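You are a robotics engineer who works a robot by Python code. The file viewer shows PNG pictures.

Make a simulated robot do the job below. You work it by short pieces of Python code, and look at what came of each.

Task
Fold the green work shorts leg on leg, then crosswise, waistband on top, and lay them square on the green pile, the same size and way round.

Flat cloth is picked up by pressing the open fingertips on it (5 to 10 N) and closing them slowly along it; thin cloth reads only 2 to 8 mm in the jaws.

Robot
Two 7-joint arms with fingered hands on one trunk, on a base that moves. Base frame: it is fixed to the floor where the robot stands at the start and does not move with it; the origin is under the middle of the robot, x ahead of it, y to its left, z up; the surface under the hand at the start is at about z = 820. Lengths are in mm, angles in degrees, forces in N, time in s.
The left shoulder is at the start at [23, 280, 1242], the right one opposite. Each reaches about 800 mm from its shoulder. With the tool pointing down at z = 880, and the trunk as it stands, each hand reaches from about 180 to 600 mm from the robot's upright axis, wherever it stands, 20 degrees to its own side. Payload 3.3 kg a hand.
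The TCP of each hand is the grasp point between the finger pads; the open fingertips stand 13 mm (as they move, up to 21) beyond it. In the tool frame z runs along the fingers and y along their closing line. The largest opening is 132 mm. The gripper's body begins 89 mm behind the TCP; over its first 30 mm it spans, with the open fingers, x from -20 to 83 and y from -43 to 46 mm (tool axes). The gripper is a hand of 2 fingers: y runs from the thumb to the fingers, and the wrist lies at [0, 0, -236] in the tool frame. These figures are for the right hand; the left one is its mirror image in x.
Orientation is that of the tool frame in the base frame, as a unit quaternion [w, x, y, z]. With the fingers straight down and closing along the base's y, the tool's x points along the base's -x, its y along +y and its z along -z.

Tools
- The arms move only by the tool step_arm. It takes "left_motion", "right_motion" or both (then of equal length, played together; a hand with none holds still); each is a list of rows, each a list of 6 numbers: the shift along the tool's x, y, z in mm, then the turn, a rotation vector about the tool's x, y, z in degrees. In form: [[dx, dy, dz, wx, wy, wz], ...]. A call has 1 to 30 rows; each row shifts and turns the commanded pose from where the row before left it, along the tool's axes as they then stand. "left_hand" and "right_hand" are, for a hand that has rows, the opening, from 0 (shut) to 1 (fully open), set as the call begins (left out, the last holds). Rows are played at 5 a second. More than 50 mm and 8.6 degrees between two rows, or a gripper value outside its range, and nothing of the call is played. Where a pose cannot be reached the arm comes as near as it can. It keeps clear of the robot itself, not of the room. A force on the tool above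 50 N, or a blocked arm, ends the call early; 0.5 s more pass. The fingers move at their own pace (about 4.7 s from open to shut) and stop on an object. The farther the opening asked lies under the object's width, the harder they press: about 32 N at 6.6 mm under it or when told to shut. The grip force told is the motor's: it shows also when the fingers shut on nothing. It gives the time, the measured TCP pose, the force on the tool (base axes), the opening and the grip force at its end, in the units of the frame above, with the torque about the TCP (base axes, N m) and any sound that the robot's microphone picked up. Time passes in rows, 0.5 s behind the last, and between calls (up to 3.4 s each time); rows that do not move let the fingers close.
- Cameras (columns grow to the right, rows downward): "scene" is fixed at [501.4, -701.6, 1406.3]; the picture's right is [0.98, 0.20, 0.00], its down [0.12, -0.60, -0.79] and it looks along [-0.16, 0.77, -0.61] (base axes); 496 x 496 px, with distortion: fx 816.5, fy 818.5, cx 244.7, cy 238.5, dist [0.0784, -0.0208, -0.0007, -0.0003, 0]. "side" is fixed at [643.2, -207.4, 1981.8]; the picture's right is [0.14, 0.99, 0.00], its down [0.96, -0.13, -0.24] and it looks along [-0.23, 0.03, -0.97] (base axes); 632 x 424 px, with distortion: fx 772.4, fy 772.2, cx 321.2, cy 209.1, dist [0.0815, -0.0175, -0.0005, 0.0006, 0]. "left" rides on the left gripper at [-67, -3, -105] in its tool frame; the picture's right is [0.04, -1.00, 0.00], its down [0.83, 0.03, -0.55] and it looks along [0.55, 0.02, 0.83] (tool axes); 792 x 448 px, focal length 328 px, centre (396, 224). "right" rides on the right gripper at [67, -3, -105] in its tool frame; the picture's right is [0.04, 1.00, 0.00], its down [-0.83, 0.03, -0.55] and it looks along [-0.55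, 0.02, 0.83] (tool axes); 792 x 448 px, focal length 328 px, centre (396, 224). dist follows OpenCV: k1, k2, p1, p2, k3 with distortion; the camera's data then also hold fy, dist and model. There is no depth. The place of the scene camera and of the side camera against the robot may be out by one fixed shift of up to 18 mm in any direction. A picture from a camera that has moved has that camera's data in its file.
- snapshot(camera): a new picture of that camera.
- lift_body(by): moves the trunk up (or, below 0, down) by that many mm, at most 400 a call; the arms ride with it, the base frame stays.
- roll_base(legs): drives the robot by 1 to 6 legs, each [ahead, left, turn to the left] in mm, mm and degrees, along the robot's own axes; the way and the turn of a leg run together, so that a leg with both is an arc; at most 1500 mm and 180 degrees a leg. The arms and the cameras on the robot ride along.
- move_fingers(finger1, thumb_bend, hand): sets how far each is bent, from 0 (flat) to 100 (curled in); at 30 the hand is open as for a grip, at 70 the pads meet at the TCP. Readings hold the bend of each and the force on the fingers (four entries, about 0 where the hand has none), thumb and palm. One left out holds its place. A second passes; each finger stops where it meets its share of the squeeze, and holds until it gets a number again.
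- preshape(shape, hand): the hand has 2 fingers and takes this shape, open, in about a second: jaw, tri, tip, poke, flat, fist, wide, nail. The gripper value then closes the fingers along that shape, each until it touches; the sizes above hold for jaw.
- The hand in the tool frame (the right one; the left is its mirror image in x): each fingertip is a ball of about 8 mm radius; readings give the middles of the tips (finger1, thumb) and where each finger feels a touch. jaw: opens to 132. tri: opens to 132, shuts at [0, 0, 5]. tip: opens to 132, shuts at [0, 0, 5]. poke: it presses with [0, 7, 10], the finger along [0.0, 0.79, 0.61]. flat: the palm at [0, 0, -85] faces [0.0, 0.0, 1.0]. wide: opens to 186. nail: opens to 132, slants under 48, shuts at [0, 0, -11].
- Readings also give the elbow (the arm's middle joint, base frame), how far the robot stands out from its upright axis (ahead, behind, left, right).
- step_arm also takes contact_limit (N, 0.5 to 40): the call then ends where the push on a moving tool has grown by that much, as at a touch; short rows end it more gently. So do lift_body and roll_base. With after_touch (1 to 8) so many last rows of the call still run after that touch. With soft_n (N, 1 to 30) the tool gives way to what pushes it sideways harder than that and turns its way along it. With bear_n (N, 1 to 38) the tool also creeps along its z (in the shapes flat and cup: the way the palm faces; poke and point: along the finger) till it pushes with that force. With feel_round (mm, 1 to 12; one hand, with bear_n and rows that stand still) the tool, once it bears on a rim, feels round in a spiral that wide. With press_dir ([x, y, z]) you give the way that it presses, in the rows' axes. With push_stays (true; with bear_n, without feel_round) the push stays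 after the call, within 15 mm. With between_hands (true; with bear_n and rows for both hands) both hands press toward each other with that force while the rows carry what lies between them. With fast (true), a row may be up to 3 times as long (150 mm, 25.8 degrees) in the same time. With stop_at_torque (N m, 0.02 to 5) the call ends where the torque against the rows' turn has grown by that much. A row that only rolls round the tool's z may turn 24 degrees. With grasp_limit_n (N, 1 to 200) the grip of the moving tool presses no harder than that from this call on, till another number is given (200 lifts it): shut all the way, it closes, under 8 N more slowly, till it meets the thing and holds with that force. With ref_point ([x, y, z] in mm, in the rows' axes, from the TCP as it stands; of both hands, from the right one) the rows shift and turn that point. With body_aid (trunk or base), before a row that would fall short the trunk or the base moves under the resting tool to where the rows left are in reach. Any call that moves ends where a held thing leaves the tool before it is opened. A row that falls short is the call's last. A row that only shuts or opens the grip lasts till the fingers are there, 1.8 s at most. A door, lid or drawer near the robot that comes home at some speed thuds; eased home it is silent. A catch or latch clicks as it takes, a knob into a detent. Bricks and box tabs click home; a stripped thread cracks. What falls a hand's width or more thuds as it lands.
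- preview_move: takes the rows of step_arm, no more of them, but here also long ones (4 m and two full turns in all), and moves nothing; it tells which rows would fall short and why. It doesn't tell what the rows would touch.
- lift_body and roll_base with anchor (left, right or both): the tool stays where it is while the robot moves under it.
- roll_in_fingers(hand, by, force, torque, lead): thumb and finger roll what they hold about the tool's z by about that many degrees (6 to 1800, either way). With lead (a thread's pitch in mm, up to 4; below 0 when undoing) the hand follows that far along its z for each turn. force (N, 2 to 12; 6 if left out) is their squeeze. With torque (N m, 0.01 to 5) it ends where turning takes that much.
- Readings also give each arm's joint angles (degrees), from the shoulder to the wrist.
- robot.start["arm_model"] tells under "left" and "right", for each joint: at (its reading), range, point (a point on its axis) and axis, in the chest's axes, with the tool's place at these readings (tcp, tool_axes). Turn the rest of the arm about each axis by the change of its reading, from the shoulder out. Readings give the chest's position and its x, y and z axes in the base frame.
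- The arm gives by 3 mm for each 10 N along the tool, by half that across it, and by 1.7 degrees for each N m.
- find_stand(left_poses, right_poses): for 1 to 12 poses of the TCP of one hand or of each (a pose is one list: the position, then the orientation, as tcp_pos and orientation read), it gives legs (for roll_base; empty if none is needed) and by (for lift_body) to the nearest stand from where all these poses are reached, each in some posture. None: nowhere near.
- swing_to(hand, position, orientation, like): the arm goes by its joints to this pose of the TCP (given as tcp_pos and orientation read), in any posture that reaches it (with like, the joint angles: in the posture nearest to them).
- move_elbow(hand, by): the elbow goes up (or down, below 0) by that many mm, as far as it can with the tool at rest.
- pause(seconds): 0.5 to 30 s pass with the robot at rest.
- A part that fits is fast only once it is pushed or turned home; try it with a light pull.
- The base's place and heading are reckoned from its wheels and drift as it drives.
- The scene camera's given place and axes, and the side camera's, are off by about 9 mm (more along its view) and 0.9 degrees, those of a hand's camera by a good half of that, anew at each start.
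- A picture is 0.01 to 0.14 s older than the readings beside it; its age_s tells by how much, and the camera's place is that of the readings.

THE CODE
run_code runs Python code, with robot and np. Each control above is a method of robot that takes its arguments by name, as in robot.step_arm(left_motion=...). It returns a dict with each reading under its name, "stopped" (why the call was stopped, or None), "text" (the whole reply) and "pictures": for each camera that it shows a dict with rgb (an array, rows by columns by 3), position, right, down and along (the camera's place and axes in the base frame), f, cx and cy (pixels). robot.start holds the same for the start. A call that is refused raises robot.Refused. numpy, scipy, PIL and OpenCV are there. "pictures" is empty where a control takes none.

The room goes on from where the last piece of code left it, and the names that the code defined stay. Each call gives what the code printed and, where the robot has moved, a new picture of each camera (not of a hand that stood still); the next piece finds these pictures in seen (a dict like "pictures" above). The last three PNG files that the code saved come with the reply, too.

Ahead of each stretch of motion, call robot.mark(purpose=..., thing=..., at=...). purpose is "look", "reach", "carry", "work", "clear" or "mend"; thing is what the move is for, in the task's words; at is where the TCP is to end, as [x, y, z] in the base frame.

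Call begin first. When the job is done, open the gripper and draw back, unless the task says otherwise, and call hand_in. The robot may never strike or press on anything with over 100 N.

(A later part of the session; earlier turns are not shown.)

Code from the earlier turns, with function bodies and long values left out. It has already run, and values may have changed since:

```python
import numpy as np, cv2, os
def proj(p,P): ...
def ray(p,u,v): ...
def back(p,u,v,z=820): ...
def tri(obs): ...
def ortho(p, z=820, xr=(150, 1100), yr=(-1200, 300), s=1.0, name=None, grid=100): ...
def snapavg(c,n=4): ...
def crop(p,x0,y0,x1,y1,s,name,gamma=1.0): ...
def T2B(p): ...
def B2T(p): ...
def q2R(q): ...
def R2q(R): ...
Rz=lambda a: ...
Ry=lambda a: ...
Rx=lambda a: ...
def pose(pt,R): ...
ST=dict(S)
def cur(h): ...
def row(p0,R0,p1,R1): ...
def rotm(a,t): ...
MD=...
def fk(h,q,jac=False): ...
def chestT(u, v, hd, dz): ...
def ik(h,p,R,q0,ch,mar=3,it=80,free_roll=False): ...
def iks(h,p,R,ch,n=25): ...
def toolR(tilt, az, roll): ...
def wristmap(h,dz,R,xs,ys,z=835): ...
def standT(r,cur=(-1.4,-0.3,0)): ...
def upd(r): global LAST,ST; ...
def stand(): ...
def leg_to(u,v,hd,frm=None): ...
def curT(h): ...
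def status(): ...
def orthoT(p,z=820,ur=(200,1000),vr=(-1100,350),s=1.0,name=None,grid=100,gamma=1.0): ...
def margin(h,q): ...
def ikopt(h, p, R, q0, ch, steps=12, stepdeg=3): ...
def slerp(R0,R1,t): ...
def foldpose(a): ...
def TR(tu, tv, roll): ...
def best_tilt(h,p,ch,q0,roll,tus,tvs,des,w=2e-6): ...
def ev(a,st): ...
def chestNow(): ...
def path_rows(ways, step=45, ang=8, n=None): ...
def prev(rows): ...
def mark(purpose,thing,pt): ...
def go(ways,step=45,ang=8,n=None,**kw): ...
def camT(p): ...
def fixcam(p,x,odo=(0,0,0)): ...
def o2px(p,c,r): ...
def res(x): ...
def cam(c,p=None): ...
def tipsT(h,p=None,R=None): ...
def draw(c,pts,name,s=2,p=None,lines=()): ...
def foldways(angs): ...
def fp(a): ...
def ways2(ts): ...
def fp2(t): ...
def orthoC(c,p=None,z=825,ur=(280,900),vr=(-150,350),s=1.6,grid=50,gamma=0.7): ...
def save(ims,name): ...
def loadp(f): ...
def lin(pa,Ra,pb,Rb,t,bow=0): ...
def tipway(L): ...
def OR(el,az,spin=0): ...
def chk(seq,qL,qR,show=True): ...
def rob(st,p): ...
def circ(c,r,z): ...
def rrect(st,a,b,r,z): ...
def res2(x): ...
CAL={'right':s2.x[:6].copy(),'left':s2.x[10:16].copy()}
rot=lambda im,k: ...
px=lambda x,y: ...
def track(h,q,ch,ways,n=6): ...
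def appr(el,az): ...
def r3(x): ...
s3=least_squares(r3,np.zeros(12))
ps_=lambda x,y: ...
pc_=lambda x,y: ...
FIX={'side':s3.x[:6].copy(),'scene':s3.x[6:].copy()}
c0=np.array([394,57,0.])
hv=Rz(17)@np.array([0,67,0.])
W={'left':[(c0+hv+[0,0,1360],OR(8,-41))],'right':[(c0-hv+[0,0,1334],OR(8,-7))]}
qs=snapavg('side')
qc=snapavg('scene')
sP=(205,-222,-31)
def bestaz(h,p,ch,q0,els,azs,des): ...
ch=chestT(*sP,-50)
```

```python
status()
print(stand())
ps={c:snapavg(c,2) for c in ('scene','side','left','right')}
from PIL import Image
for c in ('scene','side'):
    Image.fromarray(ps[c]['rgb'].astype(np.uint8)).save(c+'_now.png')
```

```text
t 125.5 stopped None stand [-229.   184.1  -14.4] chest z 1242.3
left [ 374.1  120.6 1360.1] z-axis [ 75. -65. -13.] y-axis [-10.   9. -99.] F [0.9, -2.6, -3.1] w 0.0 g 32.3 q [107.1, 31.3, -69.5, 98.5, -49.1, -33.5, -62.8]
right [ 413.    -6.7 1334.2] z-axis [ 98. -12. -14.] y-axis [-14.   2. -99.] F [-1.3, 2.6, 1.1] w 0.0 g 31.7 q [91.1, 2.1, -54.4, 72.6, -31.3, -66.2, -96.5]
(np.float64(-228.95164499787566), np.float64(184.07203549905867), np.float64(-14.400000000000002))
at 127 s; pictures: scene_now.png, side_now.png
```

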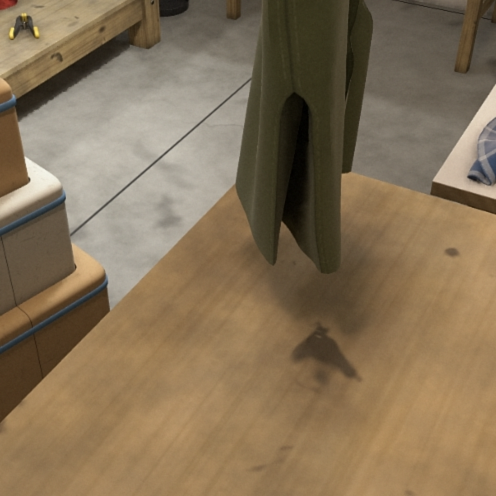

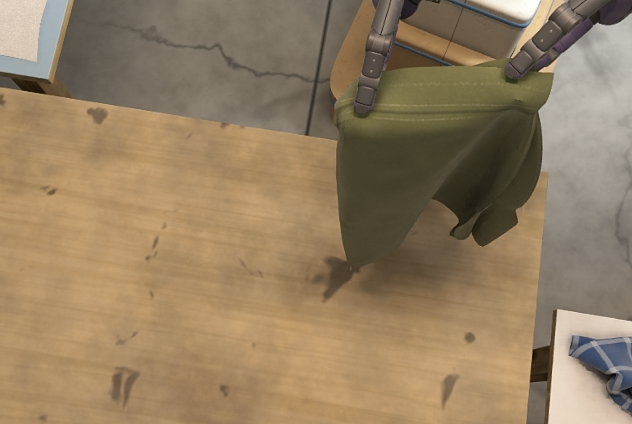

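```python
qL=np.array(ST['left']['joints'] if 'joints' in ST['left'] else [107.1, 31.3, -69.5, 98.5, -49.1, -33.5, -62.8]) if isinstance(ST,dict) and 'left' in ST and isinstance(ST['left'],dict) else np.array([107.1, 31.3, -69.5, 98.5, -49.1, -33.5, -62.8])
qL=np.array([107.1, 31.3, -69.5, 98.5, -49.1, -33.5, -62.8]);qR=np.array([91.1, 2.1, -54.4, 72.6, -31.3, -66.2, -96.5])
print(MD['left']['rng'].tolist());print(MD['right']['rng'].tolist())
s0=stand();sP=(205,-222,-31)
def pair(mid,ang,z,dz,azL,azR,el=8,d=133):
    e=Rz(ang)@np.array([0,d/2,0]);m=np.array([mid[0],mid[1],z],float)
    return (m+e+[0,0,dz],OR(el,azL)),(m-e,OR(el,azR))
seq=[]
h0=s0[2]
for nm,mr,z,aL,aR in [('a',(590,-30),1345,-32,10),('b',(550,-110),1360,-40,13),('c',(510,-180),1370,-48,16),('d',(470,-230),1375,-55,18)]:
    L,R=pair(rob(s0,(*mr,0)),h0+23.5,z,5,h0+aL,h0+aR);seq.append((nm,s0,0,L,R))
L,R=pair(rob(sP,(470,-230,0)),-7.5,1325,5,-31-55,-31+18);seq.append(('sP',sP,-50,L,R));print(L[0],R[0])
for u,v,z,aL,aR,el in [(420,-660,1310,-92,-10,8),(470,-670,1280,-85,-10,8),(560,-685,1190,-75,-10,8),(680,-705,1080,-66,-12,10),(790,-720,1229,-58,-24,8),(800,-722,1165,-58,-24,8)]:
    L,R=pair((u,v),-7.5,z,5,aL,aR,el);seq.append((f'{u},{z}',sP,-50,L,R))
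chk(seq,qL,qR)
```

```text
[[-66.0, 170.0], [-23.0, 147.0], [-147.0, 147.0], [2.0, 144.0], [-84.0, 84.0], [-115.0, 115.0], [-172.0, 172.0]]
[[-66.0, 170.0], [-23.0, 147.0], [-147.0, 147.0], [2.0, 144.0], [-84.0, 84.0], [-115.0, 115.0], [-172.0, 172.0]]
[ 498.1 -595.3 1330. ] [ 480.7 -727.1 1325. ]
a L e0 m41 [113.  28. -80. 102. -43. -32. -55.] [ 132.  495. 1350.] | R e0 m27 [  76.    4.  -26.   93.  -48.  -77. -107.] [   3. -172. 1193.]
b L e0 m42 [118.  19. -82.  99. -41. -29. -51.] [ 124.  453. 1376.] | R e0 m4 [  64.  -19.   12.  111.  -35.  -92. -164.] [  -1.  -72. 1142.]
c L e0 m34 [119.  11. -81.  95. -39. -26. -52.] [ 117.  413. 1384.] | R e12 m1 [  69.  -22.   22.  118.  -37. -103. -171.] [   5.  -63. 1163.]
d L e0 m28 [121.   5. -81.  93. -35. -22. -52.] [ 107.  387. 1393.] | R e25 m1 [  74.  -22.   27.  123.  -38. -113. -171.] [  12.  -66. 1188.]
sP L e0 m28 [121.   5. -81.  93. -35. -22. -52.] [ 585. -123. 1343.] | R e25 m1 [  74.  -22.   27.  123.  -38. -113. -171.] [ 364. -530. 1138.]
420,1310 L e0 m25 [123.   2. -82.  99. -33. -25. -48.] [ 573. -136. 1349.] | R e46 m1 [  65.  -22.   22.  140.  -34. -114. -171.] [ 354. -522. 1095.]
470,1280 L e0 m25 [116.   2. -82.  97. -35. -32. -52.] [ 587. -144. 1321.] | R e35 m1 [  63.  -22.   24.  132.  -37. -109. -171.] [ 350. -521. 1085.]
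560,1190 L e0 m27 [ 95.   4. -82.  93. -24. -43. -76.] [ 617. -150. 1217.] | R e0 m27 [ 55.  55. -25. 117. -46. -30. -89.] [  98. -755. 1109.]
680,1080 L e0 m25 [ 80.   2. -86.  70.  -4. -34. -98.] [ 608. -157. 1137.] | R e0 m57 [  69.   43.  -68.   87.   -9.  -24. -103.] [ 175. -741. 1116.]
790,1229 L e0 m8 [ 99. -15. -78.  22. -19. -12. -95.] [ 551. -220. 1239.] | R e0 m37 [ 95.  14. -73.  45. -20. -26. -97.] [ 305. -661. 1219.]
800,1165 L e0 m9 [ 93. -14. -85.  22. -11. -10. -92.] [ 555. -221. 1203.] | R e0 m36 [ 88.  13. -76.  43. -11. -24. -99.] [ 311. -657. 1185.]
at 127 s; pictures: none, as the robot has not moved
```

```python
def selfmotion(h,p,R,q0,ch,n=40,stepdeg=4):
    out=[]
    for s in (1,-1):
        q,e,a,pts=ik(h,p,R,q0,ch,mar=1);prevn=None;L=[]
        for k in range(n):
            J=fk(h,q,True)[3];nn=np.linalg.svd(J)[2][-1]
            if prevn is None: nn=nn*s*np.sign(nn[2])
            elif nn@prevn<0: nn=-nn
            prevn=nn
            q2,e,a,pts=ik(h,p,R,q+stepdeg*nn,ch,mar=1)
            if e>1 or np.abs(q2-q).max()<0.5:break
            q=q2;L.append((q.round(),round(margin(h,q).min()),pts[3].round()))
        out=L[::-1]+out if s<0 else L
    return out
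ch=chestT(*s0,0)
p,R=curT('right')
for x in selfmotion('right',p,R,qR,ch)[::5]:print(x)
print()
for nm,st,dz,L,R in seq[2:4]:
    for x in selfmotion('right',R[0],R[1],np.array([80,40,-50,110,-40,-40,-90.]),chestT(*st,dz))[::6]:print(nm,x)
ways={'left':[s[3] for s in seq[:4]],'right':[s[4] for s in seq[:4]]}
r=prev(path_rows(ways,30,6));print({k:v for k,v in r.items() if k not in('text','pictures')})
```

```text
(array([ 141.,  -16., -146.,   69.,  -30.,  -15.,    1.]), 1, array([ -63.,  -49., 1438.]))
(array([ 137.,  -10., -134.,   68.,  -37.,  -20.,   -9.]), 13, array([ -52.,  -76., 1430.]))
(array([ 131.,   -5., -122.,   67.,  -42.,  -26.,  -20.]), 18, array([ -40., -100., 1416.]))
(array([ 125.,   -2., -109.,   66.,  -45.,  -33.,  -32.]), 21, array([ -28., -121., 1397.]))
(array([118.,   1., -97.,  65., -47., -40., -43.]), 24, array([ -17., -137., 1373.]))
(array([111.,   3., -84.,  66., -46., -47., -56.]), 26, array([  -7., -147., 1347.]))
(array([104.,   3., -73.,  66., -43., -54., -68.]), 26, array([   1., -153., 1318.]))
(array([ 98.,   3., -63.,  68., -38., -60., -82.]), 26, array([   7., -154., 1290.]))
(array([  91.,    1.,  -54.,   70.,  -28.,  -65., -100.]), 24, array([  12., -149., 1258.]))
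(array([  86.,   -1.,  -49.,   71.,  -17.,  -67., -115.]), 22, array([  14., -141., 1235.]))
(array([  82.,   -3.,  -45.,   72.,   -6.,  -69., -130.]), 20, array([  14., -128., 1216.]))
(array([  79.,   -7.,  -42.,   72.,    6.,  -69., -145.]), 16, array([  14., -112., 1202.]))
(array([  76.,  -11.,  -38.,   71.,   18.,  -67., -160.]), 12, array([  13.,  -92., 1192.]))

c (array([ 167.,   42., -146.,  120.,  -20.,  -22.,  -35.]), 1, array([-245., -290., 1456.]))
c (array([ 158.,   49., -131.,  119.,  -31.,  -23.,  -38.]), 12, array([-232., -317., 1425.]))
c (array([ 146.,   54., -113.,  119.,  -41.,  -24.,  -42.]), 24, array([-215., -335., 1395.]))
c (array([134.,  56., -95., 118., -50., -26., -45.]), 26, array([-196., -346., 1367.]))
c (array([121.,  56., -77., 118., -59., -28., -47.]), 25, array([-176., -350., 1341.]))
c (array([108.,  53., -59., 117., -68., -30., -50.]), 16, array([-153., -349., 1315.]))
c (array([ 96.,  46., -39., 116., -80., -34., -53.]), 4, array([-120., -338., 1283.]))
d (array([ 169.,   63., -135.,  124.,  -34.,  -14.,  -46.]), 1, array([-289., -349., 1383.]))
d (array([ 157.,   67., -118.,  124.,  -42.,  -15.,  -48.]), 13, array([-273., -361., 1360.]))
d (array([143.,  69., -99., 123., -49., -16., -50.]), 21, array([-258., -368., 1341.]))
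d (array([129.,  69., -81., 123., -55., -17., -51.]), 21, array([-243., -372., 1325.]))
d (array([115.,  67., -63., 123., -62., -18., -52.]), 21, array([-225., -374., 1308.]))
d (array([102.,  64., -45., 122., -71., -20., -54.]), 13, array([-202., -372., 1289.]))
d (array([ 91.,  56., -26., 121., -83., -23., -55.]), 1, array([-166., -363., 1267.]))
rows 13 | every row is in reach
left fingertips at the last pose, as now bent (base frame): [[127.0, -138.0, 1369.0], [127.0, -138.0, 1386.0]]
right fingertips at the last pose, as now bent (base frame): [[113.0, -265.0, 1362.0], [114.0, -265.0, 1378.0]]
{'stopped': None, 'every row is in reach': '', 'left fingertips at the last pose, as now bent (base frame)': [[127.0, -138.0, 1369.0], [127.0, -138.0, 1386.0]], 'right fingertips at the last pose, as now bent (base frame)': [[113.0, -265.0, 1362.0], [114.0, -265.0, 1378.0]]}
at 127 s; pictures: scene, side
```

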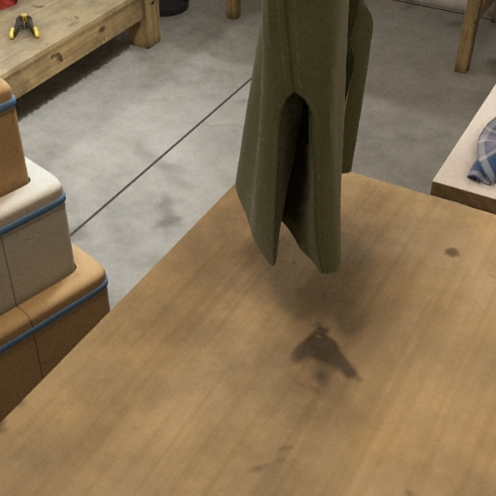

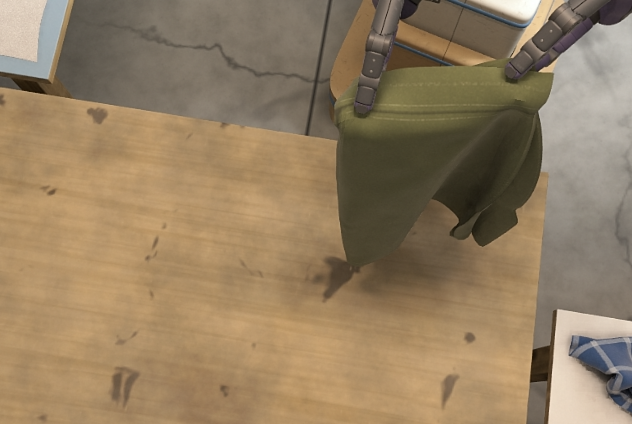

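```python
def reloc(pr,st_from,dz_from,st_to,dz_to):
    # same chest-relative pose at another stand
    p,R=pr;l=Rz(-st_from[2])@(np.array(p,float)-[st_from[0],st_from[1],0]);l[2]+=dz_to-dz_from
    return rob(st_to,l),Rz(st_to[2]-st_from[2])@R
lay=[((470,-670),1280,-85,-10,8),((560,-685),1190,-75,-10,8),((680,-705),1080,-66,-12,10),((790,-720),1229,-58,-24,8),((800,-722),1165,-58,-24,8),((795,-724),1125,-58,-22,10),((720,-726),1010,-62,-16,18)]
W={'left':[s[3] for s in seq[:4]],'right':[s[4] for s in seq[:4]]}
for m,z,aL,aR,el in lay:
    L,R=pair(m,-7.5,z,5,aL,aR,el);W['left'].append(reloc(L,sP,-50,s0,0));W['right'].append(reloc(R,sP,-50,s0,0))
L,R=pair((611,-726),9.5,880,0,-75,-10,28);W['left'].append(reloc(L,sP,-50,s0,0));W['right'].append(reloc(R,sP,-50,s0,0))
r=prev(path_rows(W,110,30))
# continuous model tracking
for h,q in(('left',qL),('right',qR)):
    for x in track(h,q,chestT(*s0,0),[curT(h)]+W[h],n=12):print(h,x)
```

```text
rows 17 | every row is in reach
left fingertips at the last pose, as now bent (base frame): [[232.0, -198.0, 918.0], [233.0, -204.0, 934.0]]
right fingertips at the last pose, as now bent (base frame): [[249.0, -331.0, 917.0], [255.0, -332.0, 931.0]]
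left (0, 42, array([115.,  28., -82., 102., -42., -32., -55.]))
left (0, 42, array([118.,  19., -82.,  99., -41., -29., -52.]))
left (0, 34, array([119.,  11., -80.,  95., -39., -26., -52.]))
left (0, 28, array([121.,   5., -81.,  93., -35., -22., -52.]))
left (0, 25, array([116.,   2., -82.,  97., -35., -32., -52.]))
left (0, 27, array([ 96.,   4., -83.,  93., -24., -43., -75.]))
left (0, 25, array([ 79.,   2., -85.,  70.,  -4., -34., -98.]))
left (0, 8, array([100., -15., -78.,  22., -19., -12., -94.]))
left (0, 8, array([ 92., -15., -83.,  21., -11., -10., -94.]))
left (0, 8, array([ 89., -15., -85.,  21.,  -9., -10., -95.]))
left (0, 14, array([ 77.,  -9., -85.,  43.,  -9., -23., -98.]))
left (0, 10, array([  64.,  -13.,  -87.,   47.,   -9.,  -21., -108.]))
right (0, 27, array([  76.,    4.,  -26.,   93.,  -48.,  -77., -107.]))
right (0, 4, array([  64.,  -19.,   13.,  110.,  -37.,  -92., -163.]))
right (12, 1, array([  69.,  -22.,   22.,  118.,  -37., -103., -171.]))
right (25, 1, array([  74.,  -22.,   27.,  123.,  -38., -113., -171.]))
right (35, 1, array([  63.,  -22.,   24.,  132.,  -37., -109., -171.]))
right (0, 8, array([  48.,   29.,    7.,  114.,  -76.,  -39., -100.]))
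right (0, 57, array([  59.,   39.,  -51.,   87.,  -16.,  -26., -113.]))
right (0, 37, array([ 95.,  14., -73.,  45., -20., -26., -98.]))
right (0, 36, array([ 88.,  13., -76.,  42., -11., -24., -99.]))
right (0, 38, array([ 85.,  15., -77.,  44., -10., -21., -99.]))
right (0, 55, array([  73.,   32.,  -77.,   67.,  -11.,  -21., -100.]))
right (0, 66, array([  60.,   43.,  -77.,   74.,  -10.,  -13., -105.]))
at 127 s; pictures: scene, side
```

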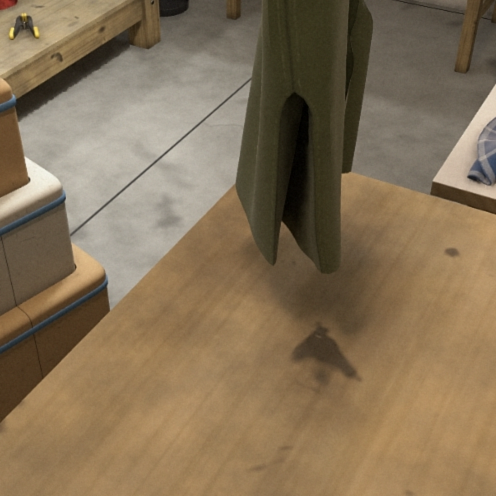

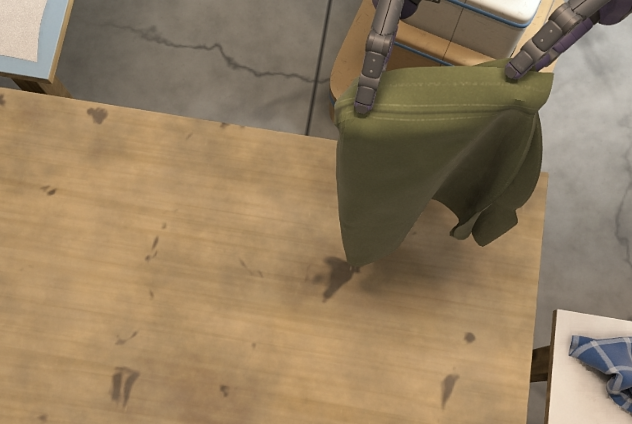

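```python
ways={'left':[s[3] for s in seq[:4]],'right':[s[4] for s in seq[:4]]}
mark('carry','green work shorts',seq[3][4][0])
r=go(ways,step=22,ang=5);status()
```

```text
t 132.2 stopped None stand [-229.   184.1  -14.4] chest z 1242.9
left [ 159.7  -90.6 1379.2] z-axis [ 36. -92. -15.] y-axis [ -5.  14. -99.] F [0.4, -0.2, -2.0] w 0.0 g 32.0 q [112.3, 3.2, -67.5, 93.2, -46.1, -28.2, -59.3]
right [ 178.4 -223.1 1375.4] z-axis [ 99.   5. -14.] y-axis [-14.  -1. -99.] F [-1.0, 0.0, -0.4] w 0.0 g 31.6 q [115.6, 67.7, -62.6, 124.4, -64.1, -18.4, -50.4]
at 132 s; pictures: scene, right, left, side
```

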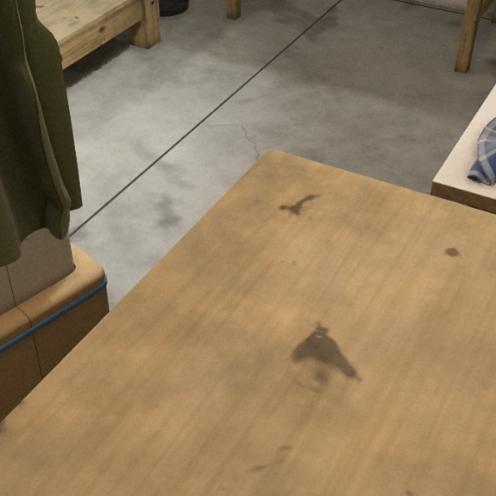

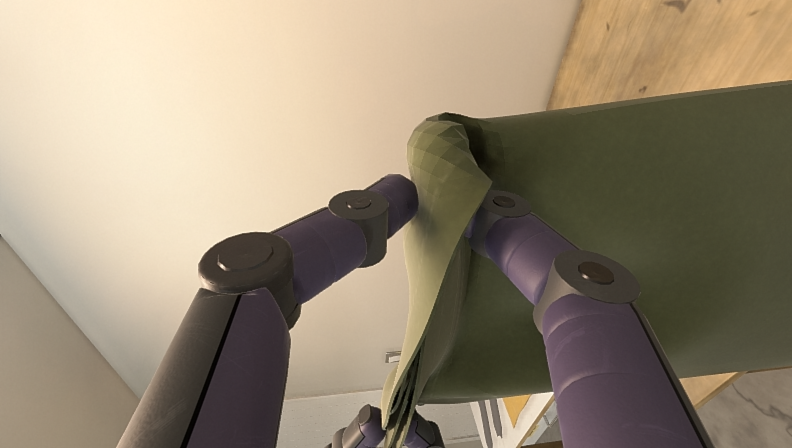

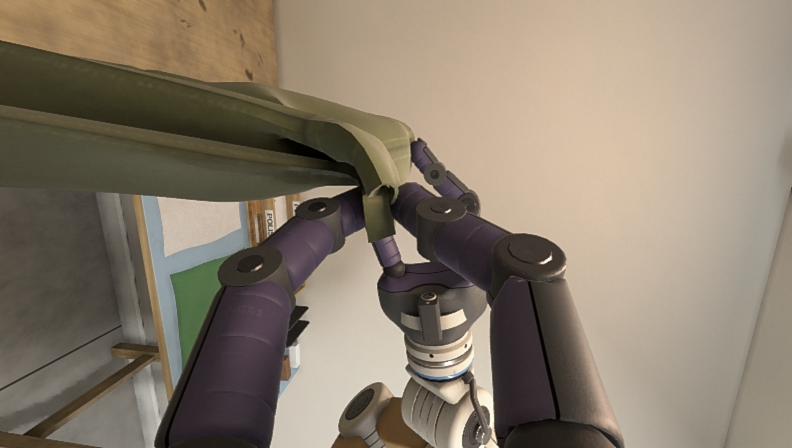

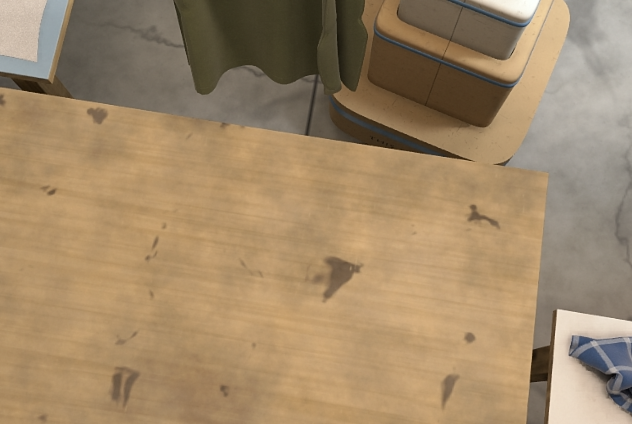

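```python
pS=snapavg('side',4);pC=snapavg('scene',4);pL=snapavg('left',2)
crop(pS,150,0,400,120,5,'a.png',0.6);crop(pC,0,0,140,300,4,'b.png',0.6);crop(pL,0,20,450,300,3,'c.png',0.7)
```

```text
at 136 s; pictures: a.png, b.png, c.png
```

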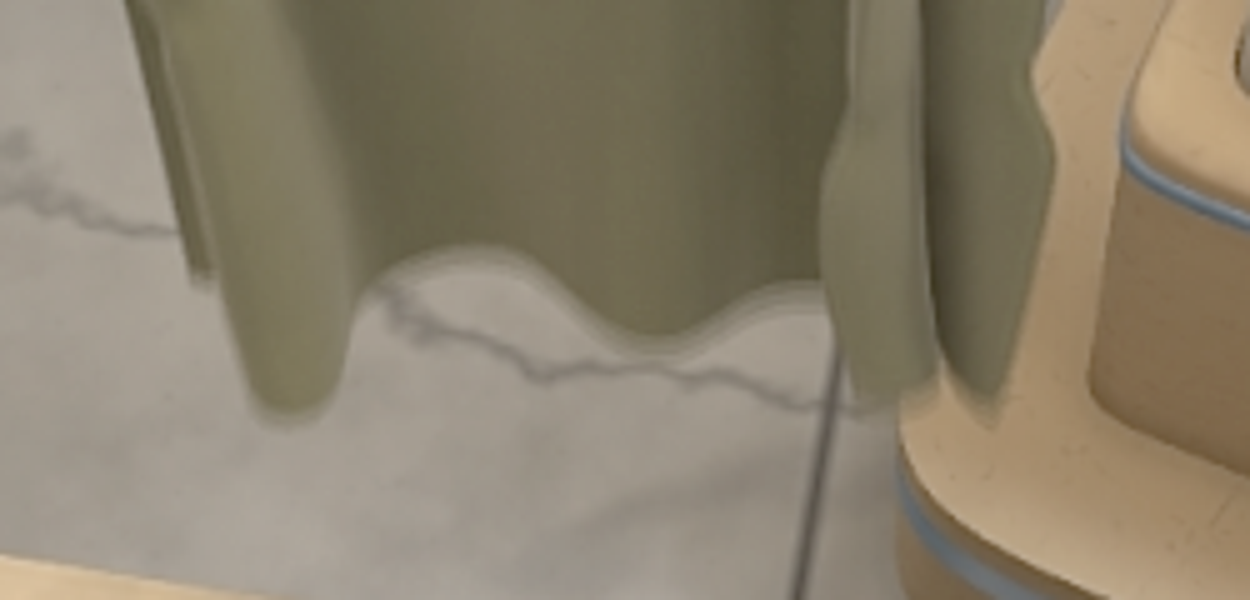

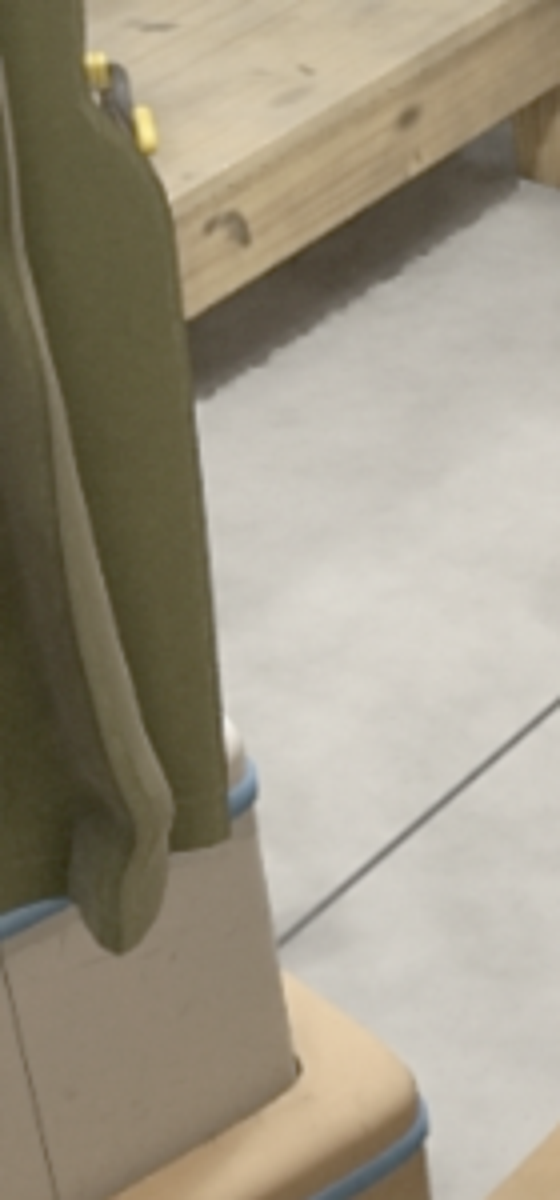

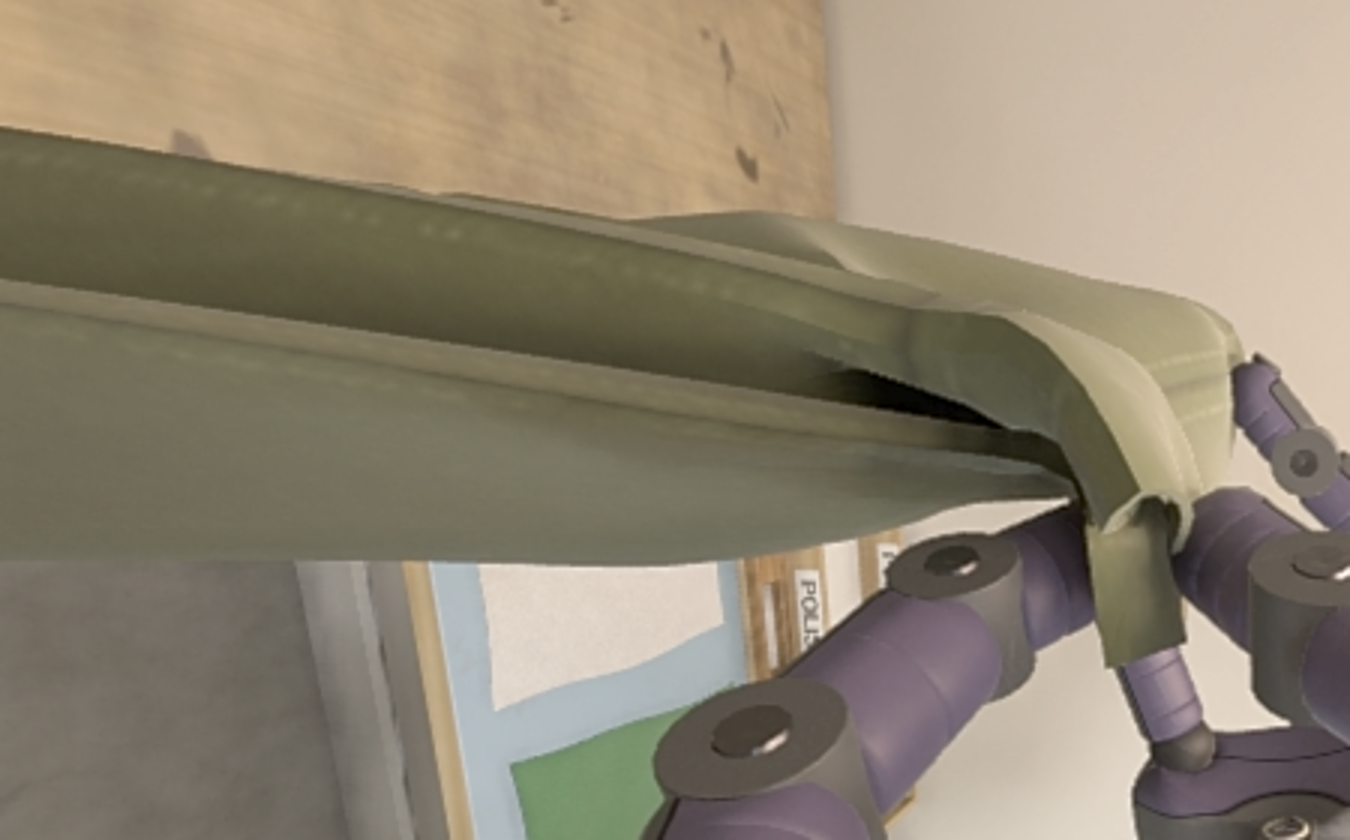

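```python
pRn=curT('right')
tgt=reloc(pRn,stand(),0,(170,-120,-20),-50)[0]
mark('carry','green work shorts',tgt)
r=upd(robot.lift_body(by=-50));status()
lg=leg_to(170,-120,-20);print(lg)
r=upd(robot.roll_base(legs=[lg]));status();print(r['text'][:1500])
```

```text
t 137.5 stopped None stand [-229.   184.1  -14.4] chest z 1192.2
left [ 158.9  -90.7 1329.7] z-axis [ 36. -92. -15.] y-axis [ -5.  14. -99.] F [0.5, -0.1, -1.6] w 0.0 g 32.2 q [110.8, 2.2, -63.8, 93.1, -49.0, -29.8, -60.9]
right [ 178.2 -223.8 1325.5] z-axis [ 99.   6. -14.] y-axis [-14.  -1. -99.] F [-1.1, 0.1, -0.2] w 0.0 g 32.4 q [98.7, 61.6, -36.7, 123.8, -77.1, -20.3, -52.1]
[471.21395920254355, -172.56890302509592, -5.599999999999998]
t 145.6 stopped stopped in leg 1: the robot was blocked (the scanner: something stands in the base's way); the commanded pose is now the measured one stand [ 152.4 -103.3  -19.4] chest z 1192.1
left [ 509.1 -408.4 1329. ] z-axis [ 27. -95. -15.] y-axis [ -3.  14. -99.] F [0.1, -0.2, -1.5] w 0.0 g 31.9 q [110.8, 2.2, -63.9, 93.1, -48.9, -29.8, -61.0]
right [ 516.4 -542.5 1325.1] z-axis [ 99.  -3. -14.] y-axis [-14.   0. -99.] F [-0.9, 0.1, -0.4] w 0.0 g 32.0 q [98.9, 61.5, -36.8, 123.9, -77.3, -20.4, -51.9]
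t: 145.6
left_tcp_pos: [370.3, -537.5, 1329.0]
left_orientation: [-0.001, 0.007, 0.757, -0.653]
left_wrist_force: [0.1, -0.2, -1.5]
left_ft_torque: [0.06, 0.01, -0.01]
left_grip_width: 0.0
left_grasp_force: 31.9
left_shape: jaw
left_bend: [69.0, 70.0]
left_finger forces: [0.0, 0.0, 0.0, 0.0, 0.0, 0.1]
left_fingertips: [[-0.8, 8.2, 7.1], [-0.1, -7.2, 5.0]]
left_joint angles: [110.8, 2.2, -63.9, 93.1, -48.9, -29.8, -61.0]
left_elbow: [512.0, -101.0, 1301.0]
right_tcp_pos: [338.7, -668.0, 1325.1]
right_orientation: [0.382, -0.442, 0.612, -0.533]
right_wrist_force: [-0.9, 0.1, -0.4]
right_ft_torque: [0.11, -0.03, -0.01]
right_grip_width: 0.0
right_grasp_force: 32.0
right_shape: jaw
right_bend: [67.0, 70.0]
right_finger forces: [0.0, 0.0, 0.1, 0.0, 0.1, 0.0]
right_fingertips: [[-0.4, 13.5, 5.9], [0.2, -3.1, 5.0]]
right_joint angles: [98.9, 61.5, -36.8, 123.9, -77.3, -20.4, -51.9]
right_elbow: [-55.9, -669.0, 1235.0]
trunk travel left (down, up): [-474.0, 287.0]
robot x, y, heading: [116.3, -142.7, -36.1]
stands out: [510.0, 290.0, 340.0, 600.0]
chest position: [122.0, -147.3, 1192.1]
chest axes: [[0.8063, -0.5908, -0.0298], [0.5911, 0.8066, 0.0019], [0.0229, -0.0192, 0.9996]]
stops so far: 1
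stopped in leg 1: the robot was blocked (the scanner: something stands in the base's way); the commanded pose is now the measured one
at 146 s; pictures: scene, right, left, side
```

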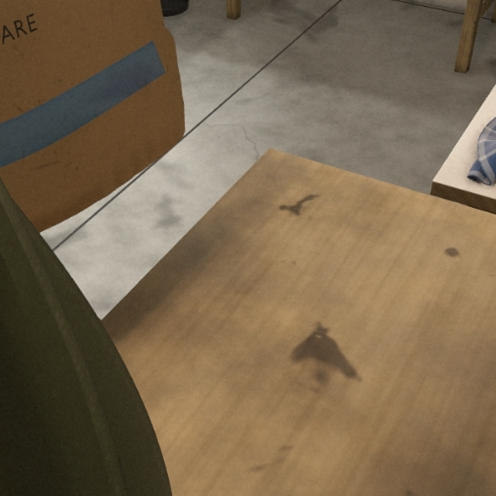

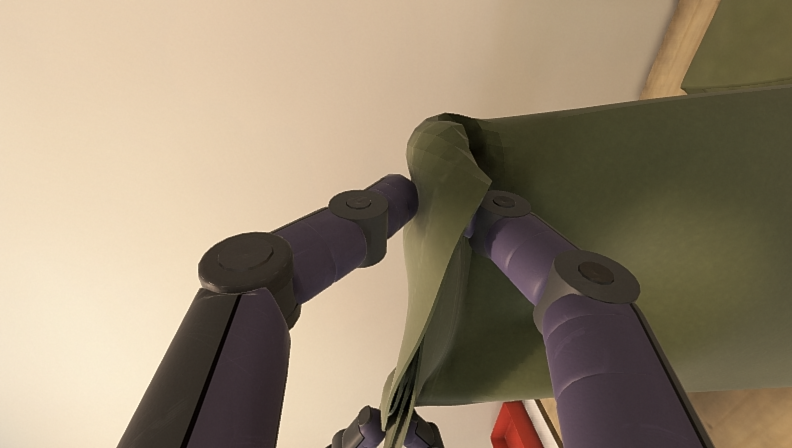

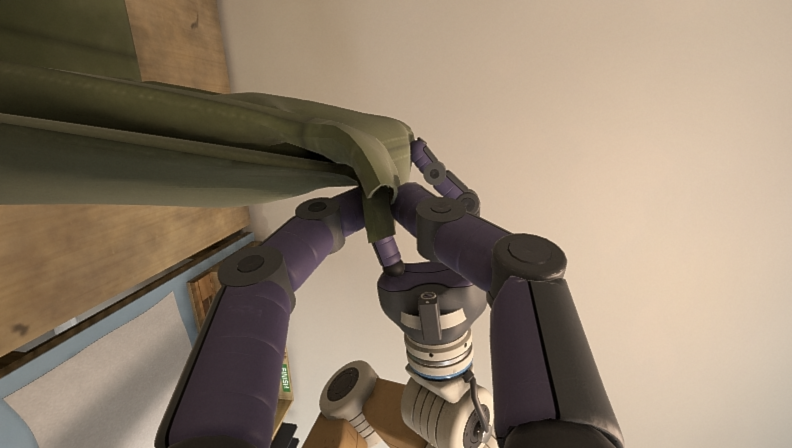

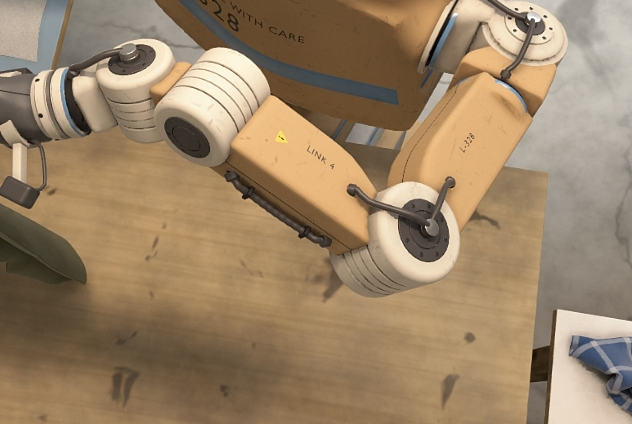

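```python
pS=snapavg('side',4);pC=snapavg('scene',4)
crop(pS,280,80,440,190,7,'a.png',0.7);crop(pC,0,100,300,400,3,'b.png',0.7)
cS=cam('side',pS)
for z in (821,800,770,740):print(z,[back(cS,*x,z).round() for x in[(345,143),(380,140),(350,125)]])
import glob;print(sorted(glob.glob('pics/*'))[:12],len(glob.glob('pics/*')))
```

```text
821 [array([279., -28., 821.]), array([265.,  26., 821.]), array([248., -25., 821.])]
800 [array([272., -29., 800.]), array([257.,  26., 800.]), array([240., -26., 800.])]
770 [array([262., -29., 770.]), array([247.,  27., 770.]), array([229., -26., 770.])]
740 [array([252., -30., 740.]), array([236.,  28., 740.]), array([218., -27., 740.])]
['pics/000_left.json', 'pics/000_left.png', 'pics/000_right.json', 'pics/000_right.png', 'pics/000_scene.json', 'pics/000_scene.png', 'pics/000_side.json', 'pics/000_side.png', 'pics/001_left.json', 'pics/001_left.png', 'pics/001_right.json', 'pics/001_right.png'] 684
at 146 s; pictures: a.png, b.png
```

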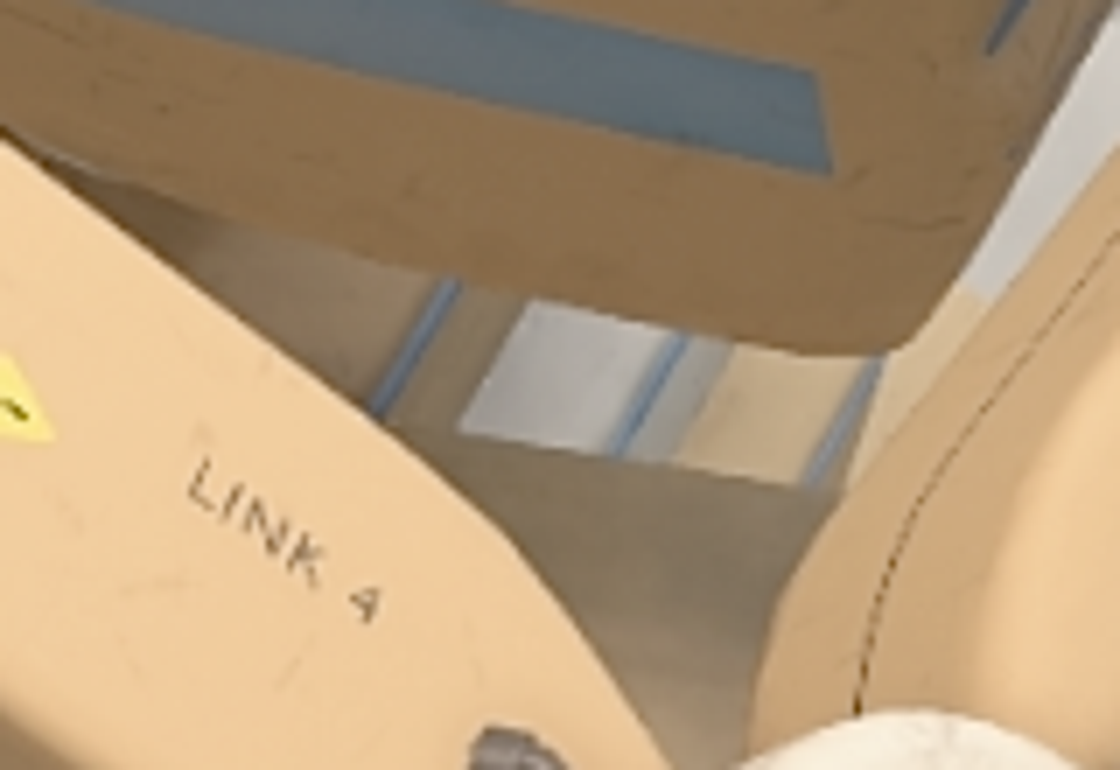

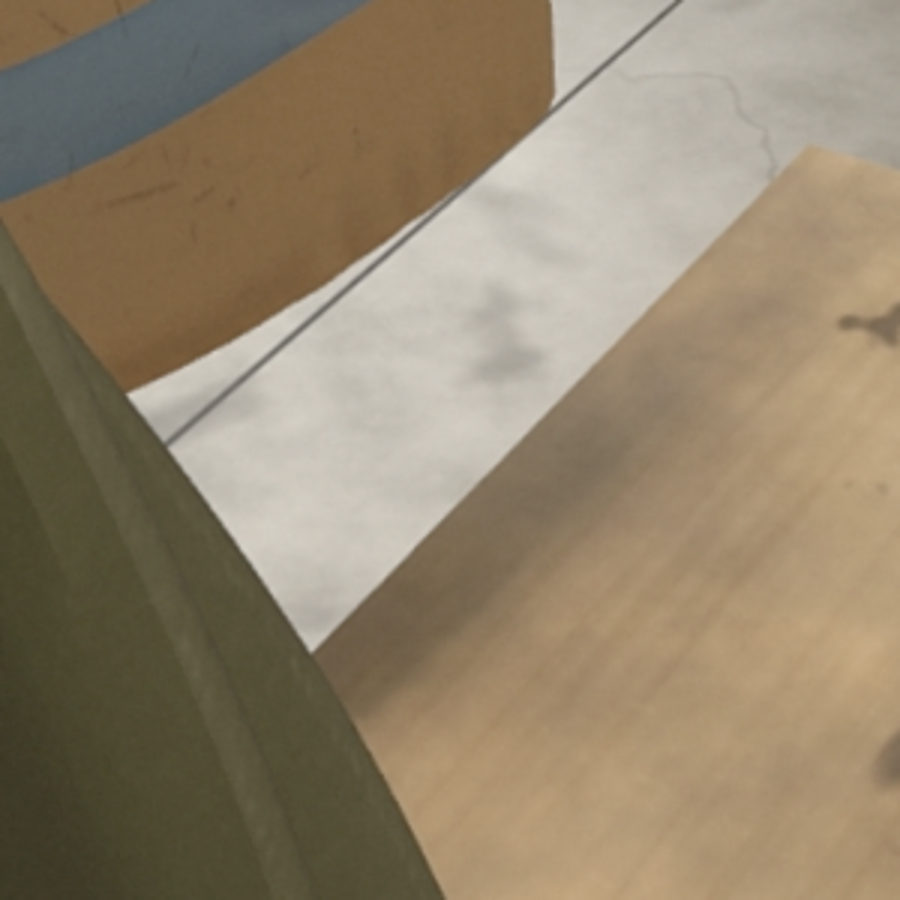

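```python
cur=tuple(ST['robot x, y, heading']) if 'robot x, y, heading' in ST else (116.3,-142.7,-36.1)
print(cur)
def fs(L=None,R=None):
    kw={}
    if L:kw['left_poses']=[pose(*x) for x in L]
    if R:kw['right_poses']=[pose(*x) for x in R]
    r=robot.find_stand(**kw);return standT(r,cur),r['text'][:200]
for u in (800,850,900,950):
  for z in (900,1150):
    print(u,z,fs(R=[((u,-300,z),OR(10,0))]))
for u in (700,750,780,800):
    L,R=pair((u,-725),0,1150,5,-58,-24);print('pair',u,fs([L],[R]))
```

```text
(116.3, -142.7, -36.1)
800 900 ((152, -103, -4, -100.0), 'legs: [[0.0, 0.0, 15.0]]\nby: -100.0')
800 1150 ((177, -33, -4, -100.0), 'legs: [[0.0, 75.0, 0.0], [0.0, 0.0, 15.0]]\nby: -100.0')
850 900 ((152, -103, 11, -100.0), 'legs: [[0.0, 0.0, 30.0]]\nby: -100.0')
850 1150 ((177, -33, -4, -100.0), 'legs: [[0.0, 75.0, 0.0], [0.0, 0.0, 15.0]]\nby: -100.0')
900 900 ((177, -33, 11, -100.0), 'legs: [[0.0, 75.0, 0.0], [0.0, 0.0, 30.0]]\nby: -100.0')
900 1150 ((152, -103, 11, -100.0), 'legs: [[0.0, 0.0, 30.0]]\nby: -100.0')
950 900 ((152, -103, 41, -100.0), 'legs: [[0.0, 0.0, 60.0]]\nby: -100.0')
950 1150 ((152, -103, 41, -100.0), 'legs: [[0.0, 0.0, 60.0]]\nby: -100.0')
pair 700 ((198, -199, -34, -100.0), 'legs: [[75.0, -75.0, 0.0], [0.0, 0.0, -15.0]]\nby: -100.0')
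pair 750 (None, 'legs: None\nby: None')
pair 780 (None, 'legs: None\nby: None')
pair 800 (None, 'legs: None\nby: None')
at 146 s; pictures: scene, side
```

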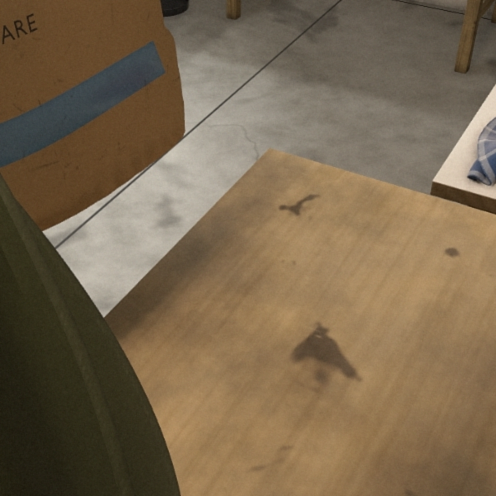

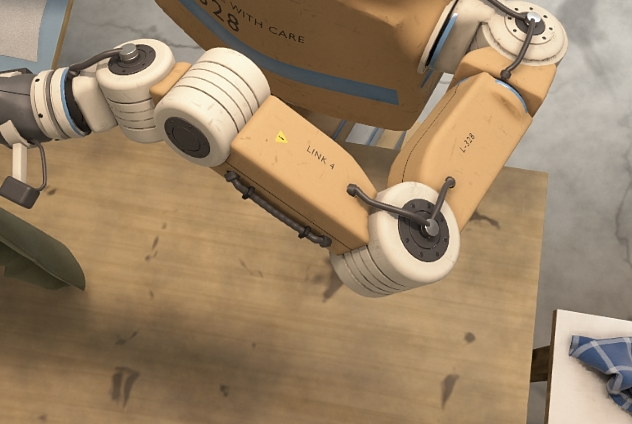

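```python
cS=cam('side',pS);cC=cam('scene',pC)
print('chest corner',tri([(cS,408,130),(cC,184,134)]))
print('stripe corner',tri([(cS,398.5,104.5),(cC,165,72)]),tri([(cS,396.5,90.5),(cC,153,41)]))
st=stand();print(st)
qL=np.array([110.8, 2.2, -63.9, 93.1, -48.9, -29.8, -61.0]);qR=np.array([98.9, 61.5, -36.8, 123.9, -77.3, -20.4, -51.9])
for dz in(-100,-130):
    print(dz)
    seq=[('now',st,dz,curT('left'),curT('right'))]
    seq.append(('sP',sP,dz,reloc(curT('left'),st,dz,sP,dz),reloc(curT('right'),st,dz,sP,dz)))
    for m,z,aL,aR,el in lay:
        L,R=pair(m,-7.5,z,5,aL,aR,el);seq.append((f'{m[0]},{z}',sP,dz,L,R))
    L,R=pair((611,-726),9.5,880,0,-75,-10,28);seq.append(('end',sP,dz,L,R))
    chk(seq,qL,qR)
```

```text
chest corner (array([298.7,  57.7, 973.9]), [0.03481569129652599, 0.03481569129649846])
stripe corner (array([ 295.2,   36. , 1049.7]), [0.1126457346239763, 0.11264573462389371]) (array([ 289.5,   29.2, 1080.9]), [0.3855810996861312, 0.385581099686019])
(np.float64(152.40110233306402), np.float64(-103.26124155590493), np.float64(-19.400000000000002))
-100
Traceback (most recent call last):
  File "code90", line 8, in <module>
    seq=[('now',st,dz,curT('left'),curT('right'))]
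                      ~~~~^^^^^^^^
  File "code10", line 16, in curT
    p,R=cur(h);return B2T(p),RT.T@R
        ~~~^^^
TypeError: 'tuple' object is not callable
at 146 s; pictures: none, as the robot has not moved
```

```python
import linecache,re
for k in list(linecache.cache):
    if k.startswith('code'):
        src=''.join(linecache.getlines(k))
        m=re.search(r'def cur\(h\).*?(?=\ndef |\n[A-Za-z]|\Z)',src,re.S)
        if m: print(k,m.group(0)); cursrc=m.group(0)
exec(cursrc)
print(curT('left')[0],curT('right')[0])
for dz in(-100,-130):
    print(dz)
    seq=[('now',st,dz,curT('left'),curT('right'))]
    seq.append(('sP',sP,dz,reloc(curT('left'),st,dz,sP,dz),reloc(curT('right'),st,dz,sP,dz)))
    for m,z,aL,aR,el in lay:
        L,R=pair(m,-7.5,z,5,aL,aR,el);seq.append((f'{m[0]},{z}',sP,dz,L,R))
    L,R=pair((611,-726),9.5,880,0,-75,-10,28);seq.append(('end',sP,dz,L,R))
    chk(seq,qL,qR)
```

```text
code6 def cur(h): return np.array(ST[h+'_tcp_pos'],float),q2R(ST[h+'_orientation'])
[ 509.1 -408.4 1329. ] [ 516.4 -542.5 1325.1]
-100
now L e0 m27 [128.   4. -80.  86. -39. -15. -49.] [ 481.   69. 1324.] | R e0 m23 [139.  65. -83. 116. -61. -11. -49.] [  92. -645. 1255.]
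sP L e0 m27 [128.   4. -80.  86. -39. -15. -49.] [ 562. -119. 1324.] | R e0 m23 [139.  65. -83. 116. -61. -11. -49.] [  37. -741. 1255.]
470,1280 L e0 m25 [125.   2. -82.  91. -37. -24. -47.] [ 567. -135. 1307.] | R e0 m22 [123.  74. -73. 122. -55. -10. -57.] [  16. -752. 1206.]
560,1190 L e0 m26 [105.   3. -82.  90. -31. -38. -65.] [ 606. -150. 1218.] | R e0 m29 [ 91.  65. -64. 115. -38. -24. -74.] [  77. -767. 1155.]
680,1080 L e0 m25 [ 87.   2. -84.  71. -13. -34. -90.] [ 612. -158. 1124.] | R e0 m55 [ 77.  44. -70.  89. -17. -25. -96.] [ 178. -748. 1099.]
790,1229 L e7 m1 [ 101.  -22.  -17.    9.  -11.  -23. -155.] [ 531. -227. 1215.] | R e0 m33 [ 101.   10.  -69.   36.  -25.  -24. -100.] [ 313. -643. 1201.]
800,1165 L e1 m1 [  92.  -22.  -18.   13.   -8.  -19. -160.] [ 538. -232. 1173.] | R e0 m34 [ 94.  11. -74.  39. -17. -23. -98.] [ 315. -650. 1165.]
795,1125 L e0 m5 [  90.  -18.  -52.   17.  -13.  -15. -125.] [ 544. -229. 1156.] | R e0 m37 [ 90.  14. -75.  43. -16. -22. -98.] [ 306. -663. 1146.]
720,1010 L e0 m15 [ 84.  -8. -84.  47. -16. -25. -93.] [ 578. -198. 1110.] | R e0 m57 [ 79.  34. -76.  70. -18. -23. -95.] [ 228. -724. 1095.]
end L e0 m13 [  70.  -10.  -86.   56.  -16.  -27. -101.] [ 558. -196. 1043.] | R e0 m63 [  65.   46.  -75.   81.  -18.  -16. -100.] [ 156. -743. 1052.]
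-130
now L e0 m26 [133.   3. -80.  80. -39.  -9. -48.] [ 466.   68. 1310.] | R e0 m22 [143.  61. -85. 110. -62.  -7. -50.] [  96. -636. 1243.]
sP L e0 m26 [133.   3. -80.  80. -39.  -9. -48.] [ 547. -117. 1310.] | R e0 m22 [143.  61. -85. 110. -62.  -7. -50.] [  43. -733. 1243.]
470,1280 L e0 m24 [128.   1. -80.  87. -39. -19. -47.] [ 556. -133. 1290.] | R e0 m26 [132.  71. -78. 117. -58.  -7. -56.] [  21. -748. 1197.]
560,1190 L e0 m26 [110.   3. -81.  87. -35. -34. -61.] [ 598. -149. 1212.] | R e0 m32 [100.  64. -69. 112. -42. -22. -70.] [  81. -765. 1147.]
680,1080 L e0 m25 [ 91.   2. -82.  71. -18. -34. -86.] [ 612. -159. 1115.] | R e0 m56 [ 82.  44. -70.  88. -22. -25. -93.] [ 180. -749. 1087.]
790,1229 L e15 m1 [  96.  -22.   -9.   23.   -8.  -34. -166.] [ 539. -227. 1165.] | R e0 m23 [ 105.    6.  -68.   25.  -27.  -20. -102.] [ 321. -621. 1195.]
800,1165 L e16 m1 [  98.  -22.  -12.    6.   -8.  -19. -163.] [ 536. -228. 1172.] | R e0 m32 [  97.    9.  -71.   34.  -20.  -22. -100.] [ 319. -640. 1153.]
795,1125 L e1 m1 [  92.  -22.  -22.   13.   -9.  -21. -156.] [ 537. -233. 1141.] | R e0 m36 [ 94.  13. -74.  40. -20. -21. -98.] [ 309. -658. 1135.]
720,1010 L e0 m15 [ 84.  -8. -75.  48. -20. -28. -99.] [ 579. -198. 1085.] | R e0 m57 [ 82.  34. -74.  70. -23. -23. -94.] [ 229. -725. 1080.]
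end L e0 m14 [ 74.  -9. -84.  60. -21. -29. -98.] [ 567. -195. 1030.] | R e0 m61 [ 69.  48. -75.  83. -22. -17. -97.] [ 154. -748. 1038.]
at 146 s; pictures: none, as the robot has not moved
```

```python
tgt=reloc(curT('right'),stand(),0,sP,0)[0]
mark('carry','green work shorts',tgt)
r=upd(robot.lift_body(by=-50,anchor='both'));status()
if r['stopped'] is None:
    lg=leg_to(200,-160,-27);print(lg)
    r=upd(robot.roll_base(legs=[lg]));status()
```

```text
t 147.7 stopped None stand [ 152.4 -103.3  -19.4] chest z 1143.3
left [ 509.1 -408.7 1329.3] z-axis [ 27. -95. -15.] y-axis [ -3.  14. -99.] F [0.3, 0.2, -1.6] w 0.0 g 31.6 q [118.1, 0.1, -60.2, 85.0, -53.0, -24.2, -60.6]
right [ 516.1 -542.4 1325.8] z-axis [ 99.  -3. -14.] y-axis [-14.   0. -99.] F [-0.9, 0.1, -0.2] w 0.0 g 32.7 q [110.2, 55.9, -37.9, 114.7, -84.4, -17.3, -52.9]
[66.15008860269079, -33.4238954400824, -7.599999999999998]
t 149.6 stopped None stand [ 196.4 -159.6  -27. ] chest z 1143.3
left [ 512.1 -509.2 1328.8] z-axis [ 15. -98. -15.] y-axis [ -2.  15. -99.] F [0.4, 0.0, -1.5] w 0.0 g 32.2 q [118.0, 0.2, -60.2, 85.2, -53.0, -24.3, -60.6]
right [ 501.4 -642.8 1325.5] z-axis [ 98. -16. -14.] y-axis [-14.   2. -99.] F [-1.0, 0.1, -0.3] w 0.0 g 31.3 q [110.1, 56.0, -37.9, 114.9, -84.3, -17.4, -52.9]
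at 150 s; pictures: scene, right, left, side
```

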